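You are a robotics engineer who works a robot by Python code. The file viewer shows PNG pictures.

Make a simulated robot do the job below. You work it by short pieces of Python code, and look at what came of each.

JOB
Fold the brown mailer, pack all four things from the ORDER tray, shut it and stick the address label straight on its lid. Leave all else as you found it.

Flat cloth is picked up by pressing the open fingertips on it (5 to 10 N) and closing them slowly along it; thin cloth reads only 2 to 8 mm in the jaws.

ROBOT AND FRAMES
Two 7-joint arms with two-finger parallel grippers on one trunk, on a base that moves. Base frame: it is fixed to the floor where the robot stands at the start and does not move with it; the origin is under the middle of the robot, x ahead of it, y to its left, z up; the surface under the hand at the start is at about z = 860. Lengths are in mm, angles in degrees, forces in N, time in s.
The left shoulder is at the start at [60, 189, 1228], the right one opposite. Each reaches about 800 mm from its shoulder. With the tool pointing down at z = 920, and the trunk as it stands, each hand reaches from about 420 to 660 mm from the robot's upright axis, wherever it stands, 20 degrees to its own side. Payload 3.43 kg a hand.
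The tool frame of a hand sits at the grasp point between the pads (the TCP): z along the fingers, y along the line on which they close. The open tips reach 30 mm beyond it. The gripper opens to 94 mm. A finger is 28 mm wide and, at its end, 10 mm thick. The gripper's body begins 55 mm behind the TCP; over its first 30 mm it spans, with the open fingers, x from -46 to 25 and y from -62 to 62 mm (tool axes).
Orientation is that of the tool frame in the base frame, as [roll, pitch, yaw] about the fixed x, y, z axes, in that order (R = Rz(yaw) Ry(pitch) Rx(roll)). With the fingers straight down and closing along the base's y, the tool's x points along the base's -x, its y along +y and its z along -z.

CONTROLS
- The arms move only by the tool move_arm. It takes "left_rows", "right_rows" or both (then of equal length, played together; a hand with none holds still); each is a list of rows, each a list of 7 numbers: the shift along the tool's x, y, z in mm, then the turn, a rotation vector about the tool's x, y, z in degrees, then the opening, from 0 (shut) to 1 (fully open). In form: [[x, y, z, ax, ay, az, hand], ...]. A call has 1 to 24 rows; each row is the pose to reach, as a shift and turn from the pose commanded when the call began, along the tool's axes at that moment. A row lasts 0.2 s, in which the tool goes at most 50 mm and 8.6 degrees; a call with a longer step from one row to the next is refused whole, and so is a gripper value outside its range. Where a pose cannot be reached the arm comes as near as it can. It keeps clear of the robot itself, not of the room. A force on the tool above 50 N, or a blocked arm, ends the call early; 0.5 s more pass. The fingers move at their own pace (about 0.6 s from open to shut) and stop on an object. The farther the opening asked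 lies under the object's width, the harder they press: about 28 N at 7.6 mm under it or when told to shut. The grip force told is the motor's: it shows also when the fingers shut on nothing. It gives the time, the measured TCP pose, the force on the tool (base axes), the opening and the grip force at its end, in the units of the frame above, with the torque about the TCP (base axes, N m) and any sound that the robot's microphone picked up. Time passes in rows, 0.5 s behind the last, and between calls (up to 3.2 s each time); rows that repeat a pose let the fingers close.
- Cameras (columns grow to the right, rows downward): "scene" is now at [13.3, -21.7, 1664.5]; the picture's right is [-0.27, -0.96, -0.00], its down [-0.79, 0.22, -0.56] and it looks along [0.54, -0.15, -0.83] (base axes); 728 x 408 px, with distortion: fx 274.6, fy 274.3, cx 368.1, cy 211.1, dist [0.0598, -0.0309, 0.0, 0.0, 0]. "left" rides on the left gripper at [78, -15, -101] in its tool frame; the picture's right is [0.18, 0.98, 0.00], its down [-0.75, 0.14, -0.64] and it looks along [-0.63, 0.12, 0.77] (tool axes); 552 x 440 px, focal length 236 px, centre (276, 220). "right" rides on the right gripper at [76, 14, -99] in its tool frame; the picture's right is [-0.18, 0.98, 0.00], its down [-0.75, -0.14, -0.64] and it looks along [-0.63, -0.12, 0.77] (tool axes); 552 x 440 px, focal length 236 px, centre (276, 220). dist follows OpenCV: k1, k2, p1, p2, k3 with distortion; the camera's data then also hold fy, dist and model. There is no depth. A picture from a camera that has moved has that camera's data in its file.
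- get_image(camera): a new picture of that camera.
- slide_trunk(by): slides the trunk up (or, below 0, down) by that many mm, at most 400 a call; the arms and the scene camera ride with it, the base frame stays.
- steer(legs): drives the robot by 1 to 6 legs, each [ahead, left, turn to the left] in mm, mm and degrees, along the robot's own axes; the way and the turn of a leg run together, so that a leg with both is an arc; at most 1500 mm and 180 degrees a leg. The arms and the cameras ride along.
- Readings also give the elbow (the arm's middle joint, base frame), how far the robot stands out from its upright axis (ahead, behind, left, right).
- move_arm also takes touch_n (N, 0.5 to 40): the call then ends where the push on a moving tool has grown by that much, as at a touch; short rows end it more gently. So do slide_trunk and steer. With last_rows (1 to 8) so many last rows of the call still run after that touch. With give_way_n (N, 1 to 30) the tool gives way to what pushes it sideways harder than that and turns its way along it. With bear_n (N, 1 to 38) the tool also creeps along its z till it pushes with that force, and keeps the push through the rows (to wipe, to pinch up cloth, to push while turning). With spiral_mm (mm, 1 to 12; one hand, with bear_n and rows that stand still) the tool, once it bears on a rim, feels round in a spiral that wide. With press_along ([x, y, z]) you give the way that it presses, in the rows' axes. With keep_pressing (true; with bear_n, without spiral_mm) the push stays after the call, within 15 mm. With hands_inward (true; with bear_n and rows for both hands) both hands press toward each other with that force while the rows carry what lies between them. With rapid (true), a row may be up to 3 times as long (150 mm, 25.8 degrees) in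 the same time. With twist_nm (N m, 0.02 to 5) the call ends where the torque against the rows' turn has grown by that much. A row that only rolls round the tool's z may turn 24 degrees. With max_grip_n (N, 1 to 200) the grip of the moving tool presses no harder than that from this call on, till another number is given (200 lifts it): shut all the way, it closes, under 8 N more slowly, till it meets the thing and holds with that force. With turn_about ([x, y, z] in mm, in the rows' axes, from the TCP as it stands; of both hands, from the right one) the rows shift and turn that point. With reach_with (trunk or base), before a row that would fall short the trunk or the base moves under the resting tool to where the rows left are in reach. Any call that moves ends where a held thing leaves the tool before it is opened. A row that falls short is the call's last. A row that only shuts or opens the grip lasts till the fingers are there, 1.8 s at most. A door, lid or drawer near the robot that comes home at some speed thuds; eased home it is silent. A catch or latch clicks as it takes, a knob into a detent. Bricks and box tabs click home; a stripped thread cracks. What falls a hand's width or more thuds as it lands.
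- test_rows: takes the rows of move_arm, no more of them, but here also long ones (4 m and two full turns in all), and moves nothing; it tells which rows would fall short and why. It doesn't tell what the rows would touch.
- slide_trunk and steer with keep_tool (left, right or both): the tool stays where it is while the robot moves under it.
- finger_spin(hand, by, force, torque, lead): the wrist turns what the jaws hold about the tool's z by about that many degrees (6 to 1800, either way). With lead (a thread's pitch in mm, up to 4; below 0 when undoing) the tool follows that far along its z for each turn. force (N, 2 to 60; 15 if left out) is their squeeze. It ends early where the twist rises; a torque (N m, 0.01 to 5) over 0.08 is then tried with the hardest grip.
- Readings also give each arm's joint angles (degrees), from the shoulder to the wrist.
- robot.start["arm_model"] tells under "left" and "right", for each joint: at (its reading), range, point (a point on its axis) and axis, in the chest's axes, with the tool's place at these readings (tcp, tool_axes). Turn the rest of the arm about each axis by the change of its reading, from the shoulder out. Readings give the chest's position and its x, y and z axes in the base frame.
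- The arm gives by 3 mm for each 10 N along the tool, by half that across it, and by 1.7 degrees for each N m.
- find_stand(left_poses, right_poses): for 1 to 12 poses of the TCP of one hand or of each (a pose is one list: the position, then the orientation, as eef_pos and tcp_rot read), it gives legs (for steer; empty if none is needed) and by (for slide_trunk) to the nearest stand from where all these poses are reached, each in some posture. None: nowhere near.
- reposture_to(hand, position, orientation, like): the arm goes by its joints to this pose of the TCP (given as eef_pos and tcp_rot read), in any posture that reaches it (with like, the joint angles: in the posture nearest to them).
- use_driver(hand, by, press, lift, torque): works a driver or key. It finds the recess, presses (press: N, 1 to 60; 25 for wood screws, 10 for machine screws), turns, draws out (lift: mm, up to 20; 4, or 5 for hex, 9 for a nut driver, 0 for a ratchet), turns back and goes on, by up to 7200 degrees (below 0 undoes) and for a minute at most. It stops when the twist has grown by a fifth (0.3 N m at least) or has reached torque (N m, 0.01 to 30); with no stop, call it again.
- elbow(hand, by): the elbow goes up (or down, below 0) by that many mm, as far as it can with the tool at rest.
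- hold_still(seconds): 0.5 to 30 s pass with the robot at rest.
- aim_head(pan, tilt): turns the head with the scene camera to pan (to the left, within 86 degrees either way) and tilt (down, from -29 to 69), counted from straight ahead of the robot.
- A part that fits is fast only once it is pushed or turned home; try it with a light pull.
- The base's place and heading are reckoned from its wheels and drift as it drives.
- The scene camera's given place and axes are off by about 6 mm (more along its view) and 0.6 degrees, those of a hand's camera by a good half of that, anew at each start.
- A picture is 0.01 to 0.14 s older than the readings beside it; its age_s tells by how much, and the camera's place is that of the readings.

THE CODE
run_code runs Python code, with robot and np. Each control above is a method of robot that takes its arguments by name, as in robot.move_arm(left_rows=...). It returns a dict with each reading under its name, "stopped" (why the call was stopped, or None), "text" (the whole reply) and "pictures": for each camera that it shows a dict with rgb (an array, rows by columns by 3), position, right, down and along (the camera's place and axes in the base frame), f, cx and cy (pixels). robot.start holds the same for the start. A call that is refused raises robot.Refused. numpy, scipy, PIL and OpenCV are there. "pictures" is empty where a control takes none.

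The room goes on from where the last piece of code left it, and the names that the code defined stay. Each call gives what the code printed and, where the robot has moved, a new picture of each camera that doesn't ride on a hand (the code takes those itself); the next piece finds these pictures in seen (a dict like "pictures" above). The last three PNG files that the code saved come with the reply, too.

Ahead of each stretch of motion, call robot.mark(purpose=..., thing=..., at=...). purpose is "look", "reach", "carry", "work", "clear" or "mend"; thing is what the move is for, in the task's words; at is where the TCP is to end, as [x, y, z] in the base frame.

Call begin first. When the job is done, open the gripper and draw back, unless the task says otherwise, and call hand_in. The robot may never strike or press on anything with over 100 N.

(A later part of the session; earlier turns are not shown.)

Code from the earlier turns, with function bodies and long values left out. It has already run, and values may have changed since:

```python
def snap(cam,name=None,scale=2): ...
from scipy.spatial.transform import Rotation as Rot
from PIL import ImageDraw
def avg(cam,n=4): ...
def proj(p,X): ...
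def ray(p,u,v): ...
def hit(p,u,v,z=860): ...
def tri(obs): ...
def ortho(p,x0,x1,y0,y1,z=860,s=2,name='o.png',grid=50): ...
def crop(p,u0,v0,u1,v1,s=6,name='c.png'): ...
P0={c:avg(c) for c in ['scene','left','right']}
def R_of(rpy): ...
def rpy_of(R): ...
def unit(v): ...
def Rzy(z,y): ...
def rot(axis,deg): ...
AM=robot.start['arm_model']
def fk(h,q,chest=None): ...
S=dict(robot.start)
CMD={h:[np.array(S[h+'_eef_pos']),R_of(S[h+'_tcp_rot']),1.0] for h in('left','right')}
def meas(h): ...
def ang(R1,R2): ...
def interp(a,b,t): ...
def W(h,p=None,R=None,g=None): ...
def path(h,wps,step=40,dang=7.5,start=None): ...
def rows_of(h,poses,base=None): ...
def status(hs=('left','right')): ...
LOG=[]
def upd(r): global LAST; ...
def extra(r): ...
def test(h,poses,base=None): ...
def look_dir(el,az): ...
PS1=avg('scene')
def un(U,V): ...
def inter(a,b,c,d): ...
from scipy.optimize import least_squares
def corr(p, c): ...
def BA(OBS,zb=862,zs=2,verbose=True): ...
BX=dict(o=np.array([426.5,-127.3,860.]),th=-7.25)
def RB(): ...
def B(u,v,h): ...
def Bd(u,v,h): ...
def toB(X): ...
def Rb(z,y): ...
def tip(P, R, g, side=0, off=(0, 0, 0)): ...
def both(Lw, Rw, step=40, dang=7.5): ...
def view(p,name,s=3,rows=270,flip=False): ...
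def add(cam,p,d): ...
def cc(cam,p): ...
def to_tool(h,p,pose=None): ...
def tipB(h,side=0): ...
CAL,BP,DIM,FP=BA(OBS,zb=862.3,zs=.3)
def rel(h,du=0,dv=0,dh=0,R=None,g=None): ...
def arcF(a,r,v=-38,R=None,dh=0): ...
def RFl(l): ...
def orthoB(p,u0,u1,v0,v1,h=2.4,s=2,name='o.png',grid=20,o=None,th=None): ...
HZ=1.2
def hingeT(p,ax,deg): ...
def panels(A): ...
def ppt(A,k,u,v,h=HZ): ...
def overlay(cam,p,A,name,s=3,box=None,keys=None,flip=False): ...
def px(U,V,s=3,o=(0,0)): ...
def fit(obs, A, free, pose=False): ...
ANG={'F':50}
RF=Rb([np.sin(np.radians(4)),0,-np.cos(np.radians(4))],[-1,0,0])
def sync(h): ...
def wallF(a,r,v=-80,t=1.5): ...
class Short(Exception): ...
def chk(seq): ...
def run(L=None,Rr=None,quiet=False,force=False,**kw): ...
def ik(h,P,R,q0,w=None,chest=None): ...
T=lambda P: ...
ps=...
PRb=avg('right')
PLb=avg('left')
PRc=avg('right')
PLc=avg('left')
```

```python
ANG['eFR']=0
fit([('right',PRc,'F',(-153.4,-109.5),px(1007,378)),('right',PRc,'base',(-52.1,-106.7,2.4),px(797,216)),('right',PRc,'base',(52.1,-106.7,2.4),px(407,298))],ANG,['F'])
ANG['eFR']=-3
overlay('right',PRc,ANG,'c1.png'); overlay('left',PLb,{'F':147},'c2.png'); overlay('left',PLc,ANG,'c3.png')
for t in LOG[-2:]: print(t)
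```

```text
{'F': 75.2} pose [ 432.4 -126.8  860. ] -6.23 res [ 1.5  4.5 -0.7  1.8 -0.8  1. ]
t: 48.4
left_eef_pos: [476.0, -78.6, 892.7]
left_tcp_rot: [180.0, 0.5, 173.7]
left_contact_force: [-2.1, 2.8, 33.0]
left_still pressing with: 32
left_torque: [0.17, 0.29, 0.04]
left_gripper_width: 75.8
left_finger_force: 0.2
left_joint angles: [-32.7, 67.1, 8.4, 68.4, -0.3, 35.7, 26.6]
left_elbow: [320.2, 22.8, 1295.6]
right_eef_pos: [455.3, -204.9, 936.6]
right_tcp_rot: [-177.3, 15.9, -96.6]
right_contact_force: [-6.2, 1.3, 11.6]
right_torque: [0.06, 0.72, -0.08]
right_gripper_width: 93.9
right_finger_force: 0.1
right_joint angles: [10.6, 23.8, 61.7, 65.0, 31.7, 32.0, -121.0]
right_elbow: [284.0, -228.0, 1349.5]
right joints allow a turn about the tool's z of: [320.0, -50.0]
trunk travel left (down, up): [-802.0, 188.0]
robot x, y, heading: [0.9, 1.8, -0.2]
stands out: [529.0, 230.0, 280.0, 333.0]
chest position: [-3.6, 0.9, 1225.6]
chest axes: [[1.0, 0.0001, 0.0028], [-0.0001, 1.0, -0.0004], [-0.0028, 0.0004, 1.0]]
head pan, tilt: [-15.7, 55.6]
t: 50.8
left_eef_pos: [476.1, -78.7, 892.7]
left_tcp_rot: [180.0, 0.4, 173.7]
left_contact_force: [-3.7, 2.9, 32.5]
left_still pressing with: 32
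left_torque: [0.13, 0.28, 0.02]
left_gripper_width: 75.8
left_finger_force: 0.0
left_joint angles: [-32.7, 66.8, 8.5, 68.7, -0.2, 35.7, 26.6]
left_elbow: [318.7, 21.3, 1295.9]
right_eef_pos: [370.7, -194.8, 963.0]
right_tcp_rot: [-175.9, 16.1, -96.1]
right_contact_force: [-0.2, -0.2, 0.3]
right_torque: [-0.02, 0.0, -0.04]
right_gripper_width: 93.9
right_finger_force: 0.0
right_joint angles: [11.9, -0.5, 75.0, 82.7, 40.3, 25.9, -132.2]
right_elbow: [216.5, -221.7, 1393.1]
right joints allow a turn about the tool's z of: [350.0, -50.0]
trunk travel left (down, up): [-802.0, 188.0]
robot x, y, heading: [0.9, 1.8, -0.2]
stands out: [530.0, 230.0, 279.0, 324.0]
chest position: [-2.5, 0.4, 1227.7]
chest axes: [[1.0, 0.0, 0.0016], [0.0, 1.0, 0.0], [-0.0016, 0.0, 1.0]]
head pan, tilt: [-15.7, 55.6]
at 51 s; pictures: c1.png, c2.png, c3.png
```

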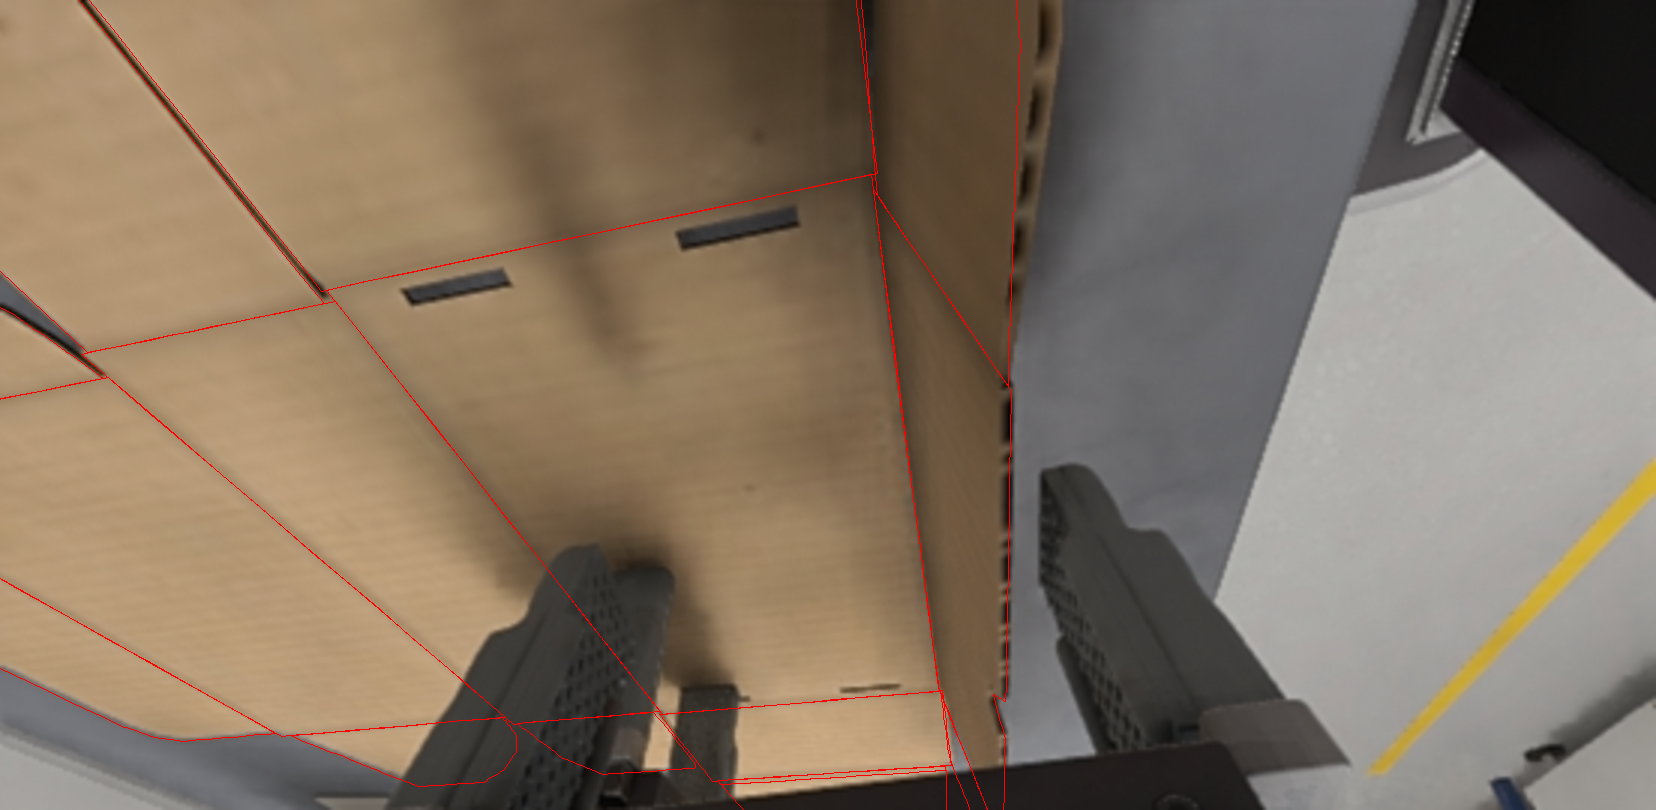

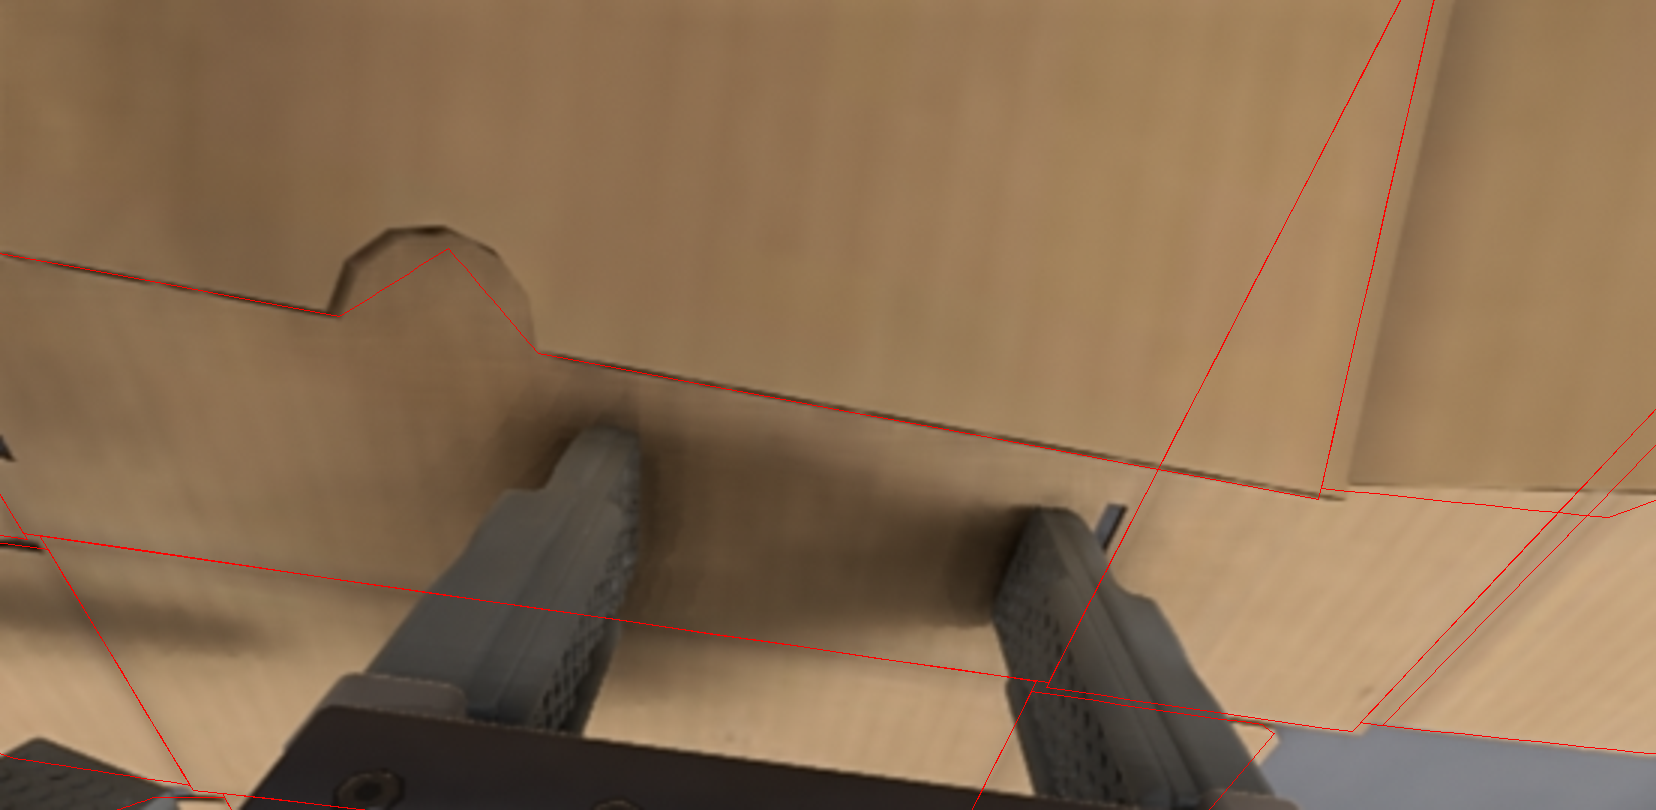

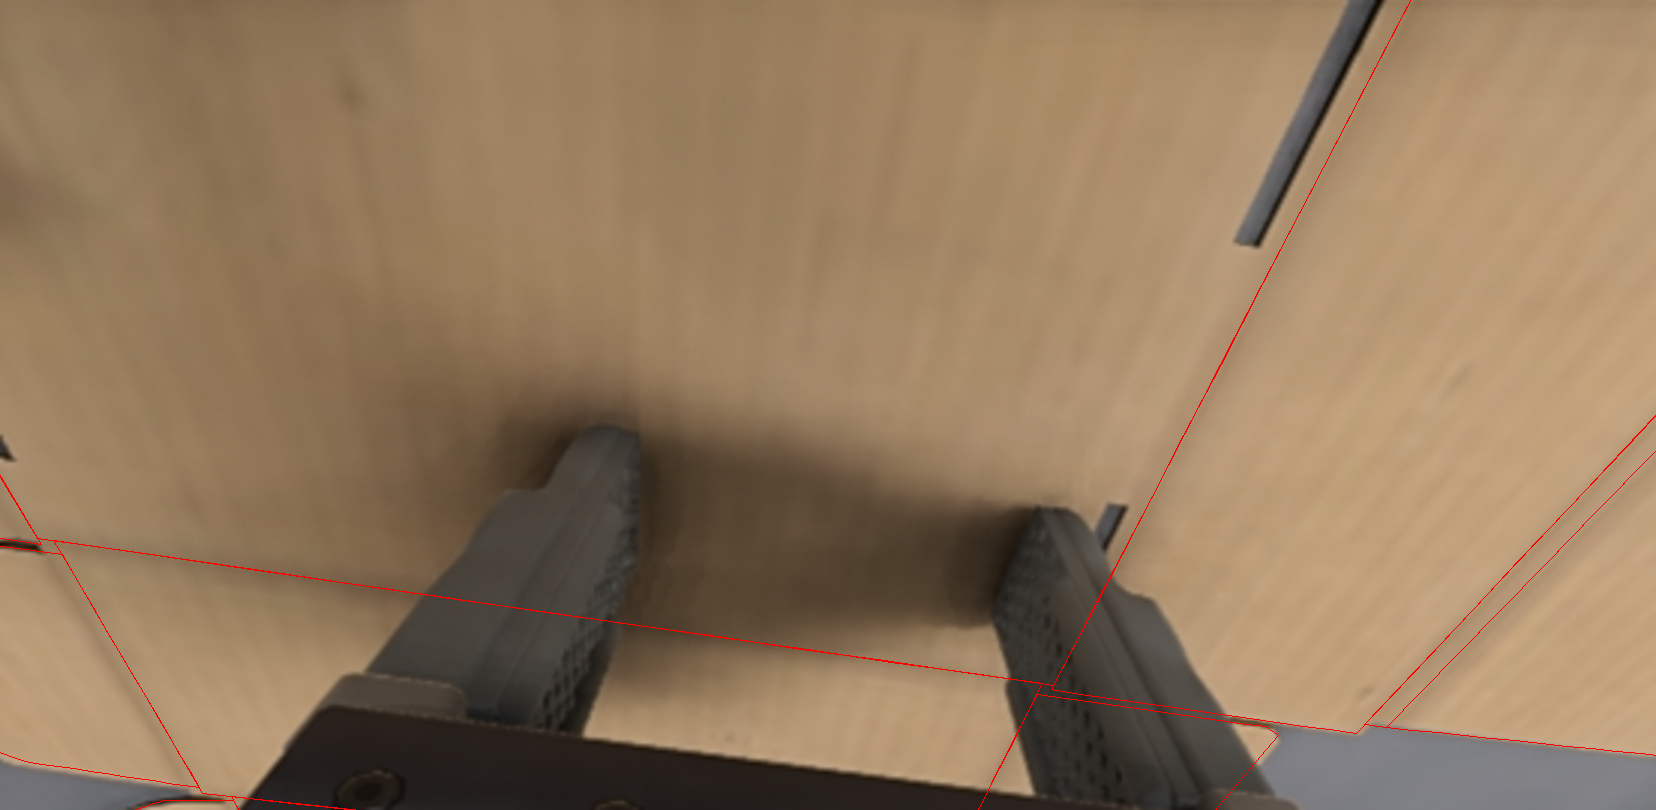

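```python
def ear_path(s,th,lean=16,r0=36,eps=(-40,-15,10,35,60,85,105,125,142,156,165)):
    # s=+1 left, -1 right front ear; camera on the outer side
    t=np.radians(th); er=np.array([-np.cos(t),0,np.sin(t)]); n=np.array([np.sin(t),0,np.cos(t)]); ev=np.array([0,s,0.])
    z=-(er*np.cos(np.radians(lean))+ev*np.sin(np.radians(lean))); y=n*s
    R=Rb(z,y); out=[]
    for e in eps:
        rho=np.interp(e,[-40,70,130,170],[42,36,52,55]); a=np.radians(e)
        n0=rho*np.sin(a)+(1.2 if e>90 else 0)
        P=np.array([-71,s*109.5,HZ])+er*r0+ev*rho*np.cos(a)+n*n0
        g=(max(n0,0)+np.interp(e,[90,165],[5,1.5]))/94
        out.append(tip(B(*P),R,g,s,off=(-14,0,0)))
    return out,R,RB()@er
ep,Re,er=ear_path(-1,75)
print([toB(p[0]).round().tolist()+[round(p[2]*94)] for p in ep]); print(toB(BX['o']+Re[:,0]))
up=rel('right',0,-15,32)
pre=[ep[0][0]+er*62,Re,ep[0][2]]
appr=path('right',[up,[pre[0]+Bd(15,5,4),Re,.3],pre,ep[0]],step=30,dang=7)
print(len(appr),chk({'right':appr+ep[1:]}))
q=S['right_joint angles']
for p in (appr+ep[1:])[::2]:
    q,e=ik('right',p[0],p[1],q); print(p[0].round(),q.round(),round(e,1))
```

```text
[[-115.0, -163.0, 52.0, 5], [-99.0, -170.0, 57.0, 5], [-86.0, -170.0, 60.0, 12], [-79.0, -162.0, 62.0, 27], [-74.0, -149.0, 64.0, 37], [-70.0, -135.0, 65.0, 45], [-67.0, -119.0, 65.0, 49], [-68.0, -102.0, 65.0, 46], [-72.0, -90.0, 64.0, 36], [-77.0, -82.0, 63.0, 25], [-80.0, -78.0, 62.0, 17]]
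[ 0.0713402  -0.9612617  -0.26624524]
10 right hand would fall short: row 6, 7, 8, 9, 10, 11, 12, 19, 20 (row 6: joint 2, 7 at its end (1 is at the shoulder); short by 5.0 mm and 1.0 degrees; another posture of the arm reaches the last pose; with reach_with the robot looks for a place from which the rows are in reach)
[ 368. -204.  979.] [  14.   -2.   73.   85.   37.   28. -131.] 0.0
[ 351. -226.  990.] [  19.   -9.   76.   88.   39.   28. -139.] 0.0
[ 317. -257.  981.] [  30.  -18.   84.   92.   50.   26. -161.] 0.0
[ 284. -275.  972.] [  38.  -18.   85.   94.   52.   26. -172.] 10.2
[ 295. -276.  932.] [  36.  -15.   95.   82.   54.   25. -172.] 11.2
[ 315. -286.  917.] [  35.   -7.   95.   74.   54.   25. -172.] 9.2
[ 337. -280.  922.] [  32.   -7.   95.   72.   57.   25. -172.] 1.5
[ 348. -253.  925.] [  26.   -8.   95.   73.   62.   23. -171.] 0.0
[ 354. -221.  925.] [  19.   -9.   95.   75.   69.   20. -171.] 0.0
[ 347. -200.  923.] [  15.  -10.   95.   78.   74.   19. -172.] 3.4
at 51 s; pictures: scene
```

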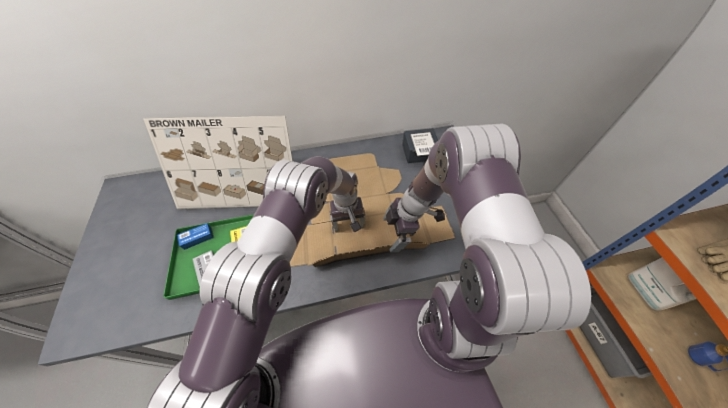

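```python
def ear_path(s,th=88,lean=16,r0=38,eps=(-15,10,35,60,85,105,125,142,156,165)):
    t=np.radians(th); er=np.array([-np.cos(t),0,np.sin(t)]); n=np.array([np.sin(t),0,np.cos(t)]); ev=np.array([0,s,0.])
    z=-(er*np.cos(np.radians(lean))+ev*np.sin(np.radians(lean))); y=n*s
    R=Rb(z,y); out=[]
    H0=np.array([-71,s*109.5,HZ])+er*r0
    for n0 in(-58,-34): out.append(tip(B(*(H0+ev*30+n*n0)),R,4/94,s,off=(-14,0,0)))
    for e in eps:
        rho=np.interp(e,[-15,70,130,170],[32,36,52,55]); a=np.radians(e)
        n0=rho*np.sin(a)+(1.2 if e>90 else 0)
        g=(max(n0,0)+np.interp(e,[90,165],[7,1.5]))/94
        out.append(tip(B(*(H0+ev*rho*np.cos(a)+n*n0)),R,g,s,off=(-14,0,0)))
    return out,R,RB()@er
ep,Re,er=ear_path(-1)
print([toB(p[0]).round().tolist()+[round(p[2]*94)] for p in ep])
up=rel('right',0,-15,30)
pre=[ep[0][0]+np.array([0,0,56]),Re,ep[0][2]]
appr=path('right',[up,pre,ep[0]],step=32,dang=7)
print(len(appr),chk({'right':appr+ep[1:]}))
q=S['right_joint angles']
for p in (appr+ep[1:])[::2]:
    q,e=ik('right',p[0],p[1],q); print(p[0].round(),q.round(),round(e,1))
```

```text
[[-133.0, -161.0, 62.0, 4], [-109.0, -161.0, 63.0, 4], [-85.0, -162.0, 64.0, 7], [-74.0, -164.0, 64.0, 13], [-67.0, -159.0, 64.0, 27], [-61.0, -149.0, 65.0, 38], [-57.0, -135.0, 65.0, 47], [-54.0, -119.0, 65.0, 51], [-54.0, -102.0, 65.0, 47], [-58.0, -90.0, 65.0, 37], [-63.0, -82.0, 65.0, 25], [-66.0, -78.0, 64.0, 17]]
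8 every row is in reach
[ 368. -204.  978.] [  14.   -2.   73.   85.   38.   28. -131.] 0.0
[ 346. -226.  989.] [  19.   -6.   73.   89.   35.   29. -134.] 0.0
[ 304. -257.  982.] [  28.  -10.   76.   92.   33.   30. -142.] 0.0
[ 282. -273.  950.] [  33.   -7.   82.   88.   35.   27. -150.] 0.0
[ 306. -275.  923.] [  31.    2.   82.   80.   37.   26. -150.] 0.0
[ 341. -282.  924.] [  29.    9.   77.   74.   34.   29. -144.] 0.0
[ 355. -268.  925.] [  25.   10.   76.   74.   34.   29. -141.] 0.0
[ 366. -240.  925.] [  20.   10.   76.   74.   37.   27. -138.] 0.0
[ 365. -210.  925.] [  15.    8.   77.   75.   40.   25. -136.] 0.0
[ 358. -198.  924.] [  13.    6.   79.   77.   42.   24. -137.] 0.0
at 51 s; pictures: scene
```

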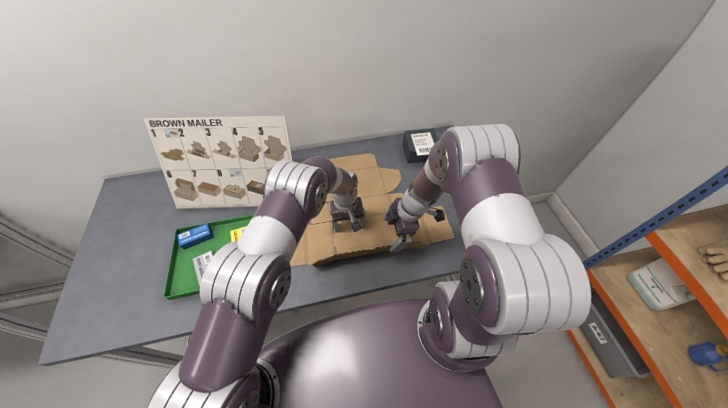

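```python
robot.mark(purpose='reach',thing='brown mailer: right front ear',at=ep[0][0].tolist())
run(Rr=appr,quiet=True)
robot.mark(purpose='work',thing='brown mailer: fold the right front ear in',at=ep[-1][0].tolist())
run(Rr=ep[1:9])
PRc=avg('right'); overlay('right',PRc,{'F':88,'eFR':125},'c1.png')
```

```text
t 54.6 stops so far: 1, the hardest at 52 N | stopped in row 8 (left hand): the force on the tool passed its limit at 52 N (the readings are from after the stop); the commanded pose is now the measured one
 right: p[362.8, -263.8, 926.5] r[-178.4, 14.4, -97.8] F[-0.8, -0.2, 1.4] T[-0.01, -0.01, 0.03] w46.9 g0.1 q[23, 12, 72, 78, 35, 25, -138]
at 55 s; hardest force stop 52 N; pictures: scene, c1.png
```

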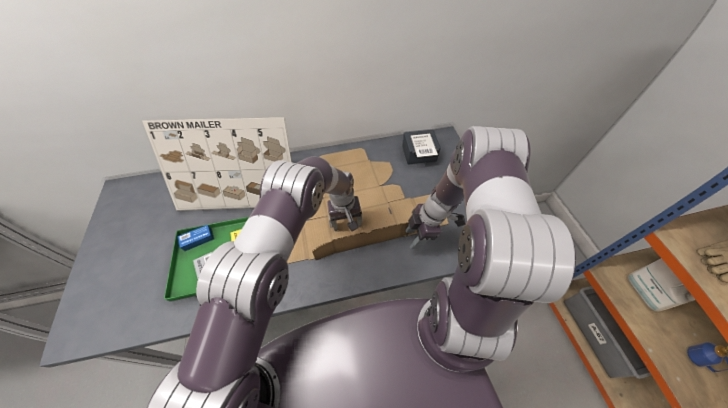

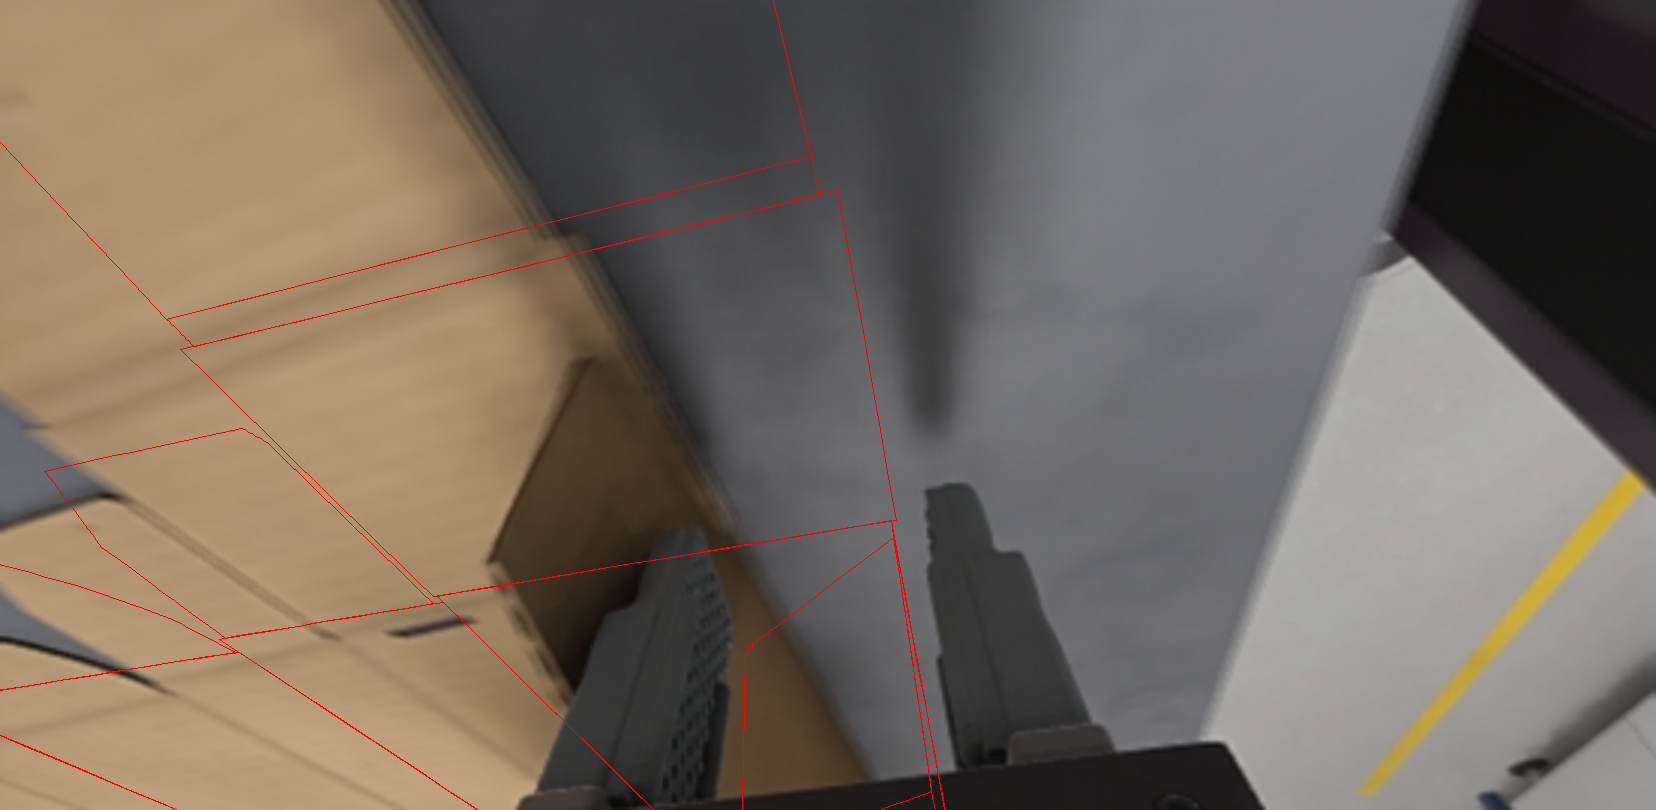

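```python
print(LOG[-1])
r=robot.hold_still(seconds=0.5); upd(r); status()
PRc=avg('right'); PLc=avg('left'); PSc=avg('scene')
view(PRc,'c1.png'); view(PLc,'c2.png'); crop(PSc,250,120,490,300,s=6,name='c3.png')
```

```text
t: 54.6
left_eef_pos: [489.9, -75.3, 894.1]
left_tcp_rot: [-178.4, 0.8, 174.4]
left_contact_force: [0.2, 0.5, 1.0]
left_torque: [0.04, -0.04, -0.05]
left_gripper_width: 70.9
left_finger_force: 0.2
left_joint angles: [-31.3, 66.4, 10.2, 67.3, 1.7, 34.4, 24.4]
left_elbow: [321.8, 32.0, 1298.0]
right_eef_pos: [362.8, -263.8, 926.5]
right_tcp_rot: [-178.4, 14.4, -97.8]
right_contact_force: [-0.8, -0.2, 1.4]
right_torque: [-0.01, -0.01, 0.03]
right_gripper_width: 46.9
right_finger_force: 0.1
right_joint angles: [23.4, 11.6, 72.1, 77.5, 35.4, 25.4, -138.5]
right_elbow: [238.6, -267.0, 1370.4]
right joints allow a turn about the tool's z of: [360.0, -40.0]
trunk travel left (down, up): [-806.0, 184.0]
robot x, y, heading: [1.2, 2.0, -0.2]
stands out: [541.0, 230.0, 278.0, 391.0]
chest position: [4.6, -1.5, 1232.9]
chest axes: [[1.0, 0.0008, -0.0031], [-0.0008, 1.0, 0.001], [0.0031, -0.001, 1.0]]
head pan, tilt: [-15.7, 55.6]
stops so far: 1, the hardest at 52 N
stopped in row 8 (left hand): the force on the tool passed its limit at 52 N (the readings are from after the stop); the commanded pose is now the measured one
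 left: p[486.4, -75.2, 894.1] r[-178.5, 1.1, 174.4] F[-0.7, 0.1, 0.1] T[0.0, -0.01, 0.01] w71.2 g0.0 q[-31, 66, 10, 68, 2, 34, 24]
 right: p[360.3, -265.6, 926.9] r[-178.2, 14.7, -97.4] F[-0.5, 0.4, -0.6] T[0.0, 0.03, -0.02] w46.9 g0.0 q[24, 11, 73, 77, 36, 25, -140]
at 55 s; pictures: scene, c1.png, c2.png, c3.png
```

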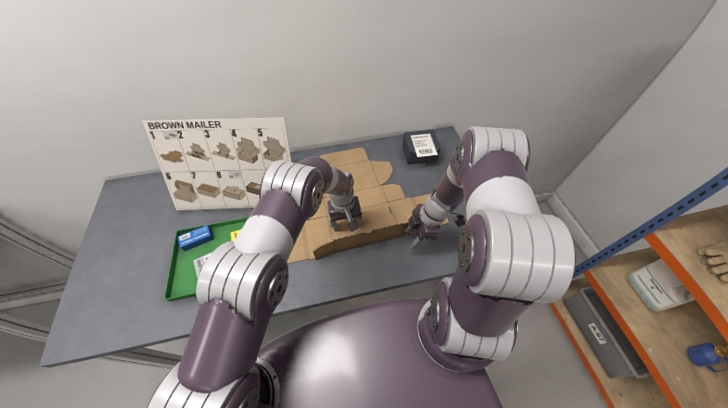

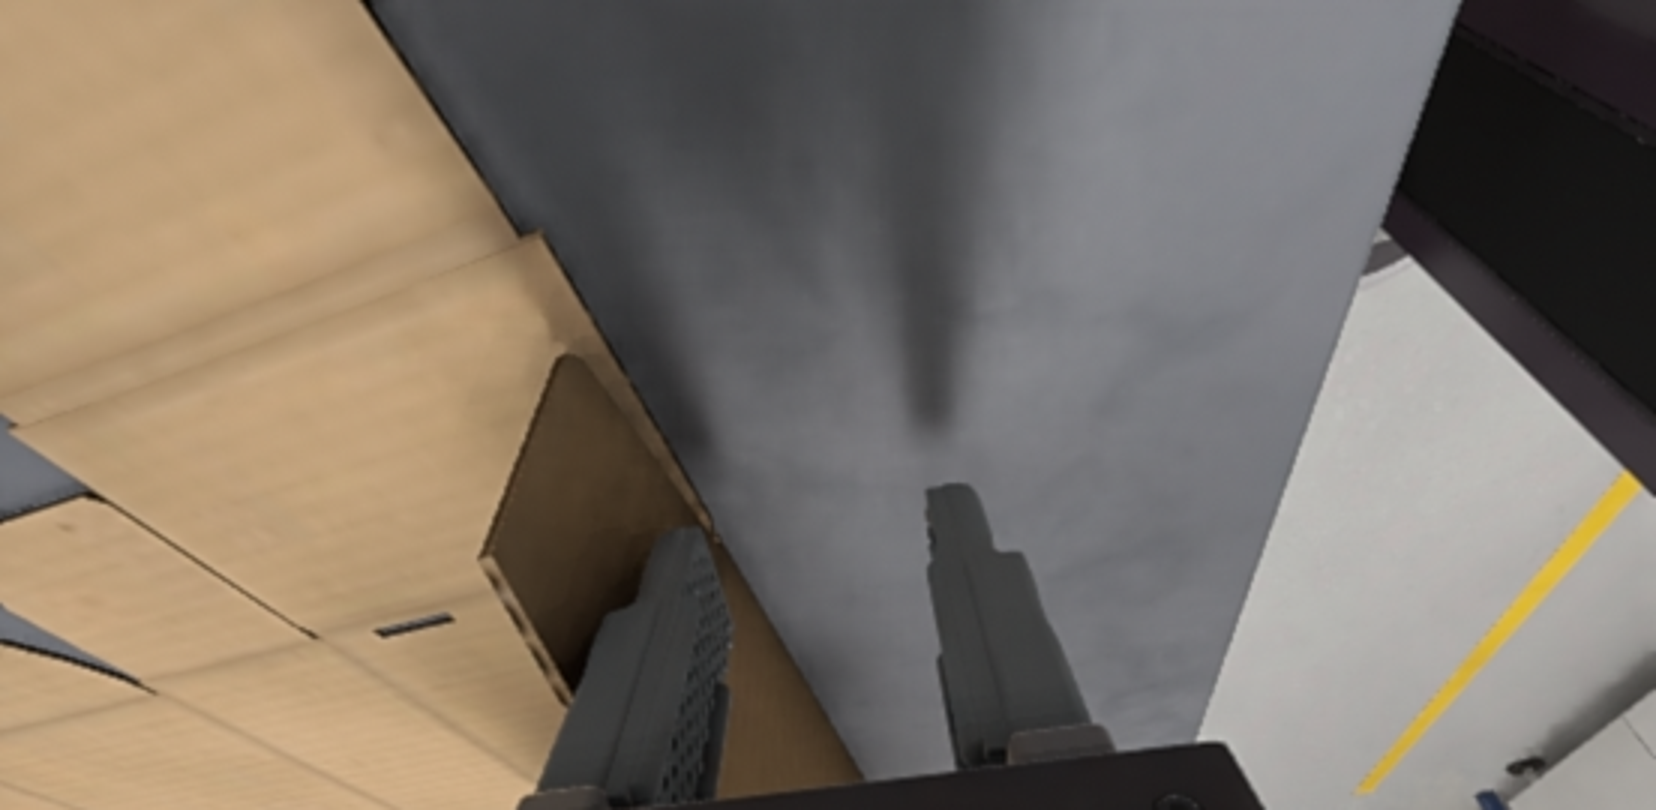

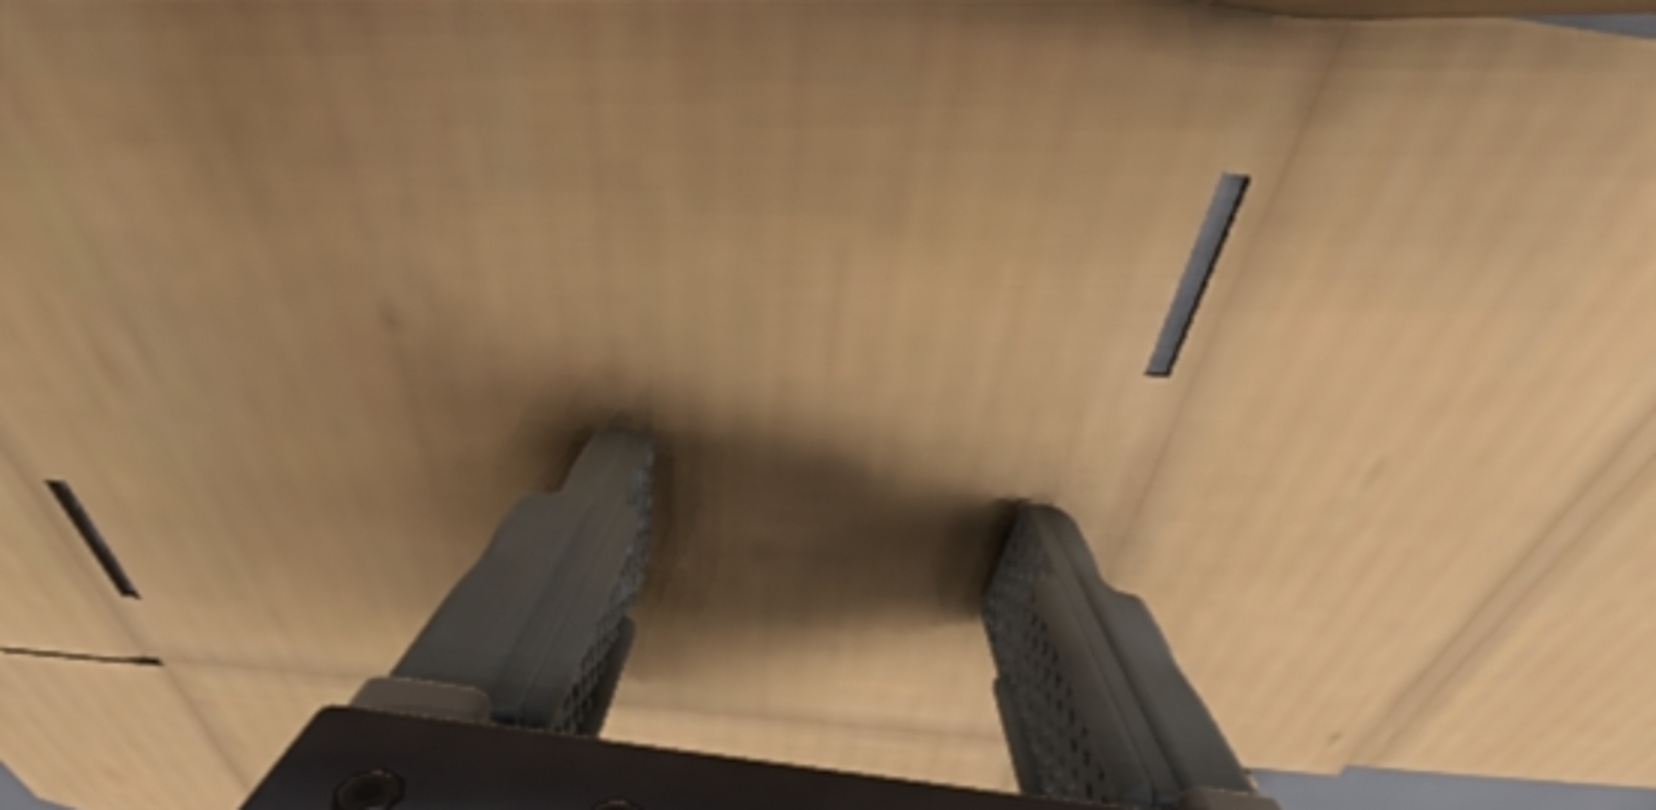

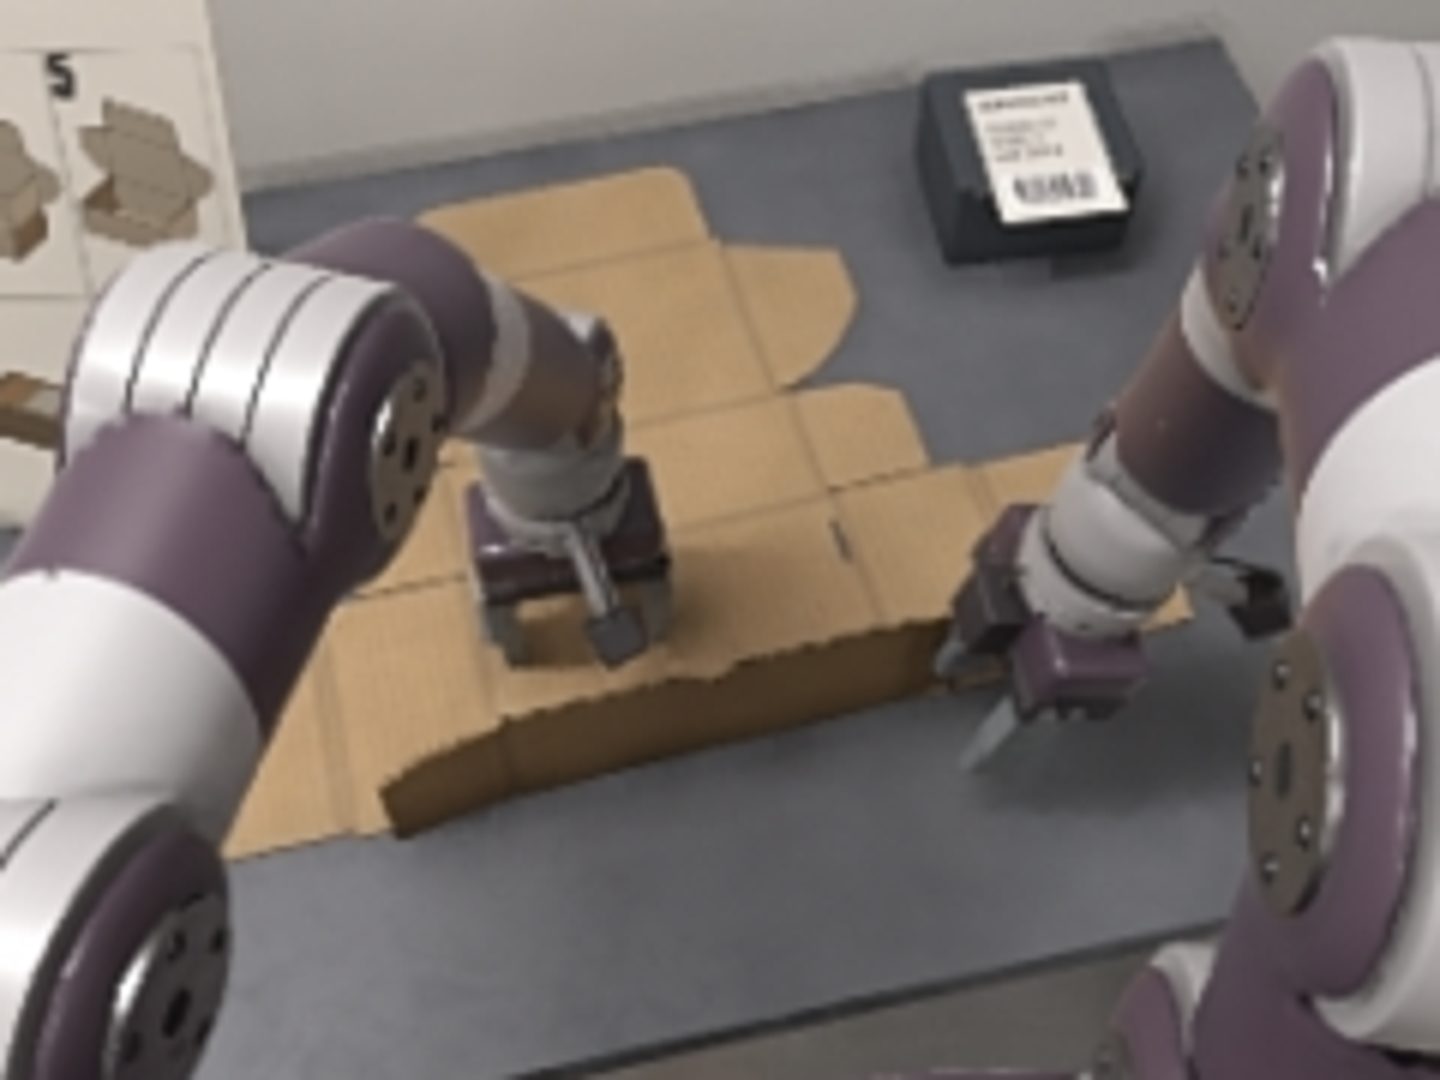

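```python
ANG.update(F=98,eFR=10)
o=(250,120)
fit([('left',PLc,'base',(-52.1,106.7,2.4),px(1237,175)),('left',PLc,'base',(-23.1,106.7,2.4),px(1157,374)),('left',PLc,'base',(23.1,-106.7,2.4),px(55,481)),('left',PLc,'base',(52.1,-106.7,2.4),px(131,596)),
('right',PRc,'base',(23.1,-106.7,2.4),px(452,618)),('right',PRc,'base',(52.1,-106.7,2.4),px(379,633)),('right',PRc,'oR',(-72.5,-196.3),px(541,233)),('right',PRc,'oR',(72.5,-196.3),px(10,431)),
('right',PRc,'eFR',(-135.4,-176.8),px(485,557)),('right',PRc,'eFR',(-76.8,-176.8),px(562,356)),('scene',PSc,'F',(-153.4,109.5),px(500,719,6,o))],ANG,['F','eFR'],pose=True)
im=overlay('scene',PSc,ANG,'c1.png',s=5,box=(180,100,480,300))
d=ImageDraw.Draw(im)
for k in('card','cardTR'):
    u,v=(proj(cc('scene',PSc),FP[k])-[180,100]+.5)*5; d.ellipse([u-5,v-5,u+5,v+5],outline='blue')
im.save('c1.png')
print([B(*ppt(ANG,'dL',u,176)).round() for u in(216,262)])
orthoB(cc('scene',PS1),560,860,-40,200,h=2,s=4,name='c2.png',o=np.array([0,0,860.]),th=0)
view(P0['right'],'c3.png',rows=440)
```

```text
{'F': 90.8, 'eFR': 5.0} pose [ 471.1 -129.8  860. ] -0.92 res [-2.2  0.1 -1.  -0.8 -0.2  0.3 -0.4  0.3  0.7  0.4  0.5  1.2 -0.1  0.8
  2.1  0.4  0.1  0.6 -0.  -0.3  0.2 -0. ]
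[array([690.,  43., 861.]), array([736.,  42., 861.])]
at 55 s; pictures: c1.png, c2.png, c3.png
```

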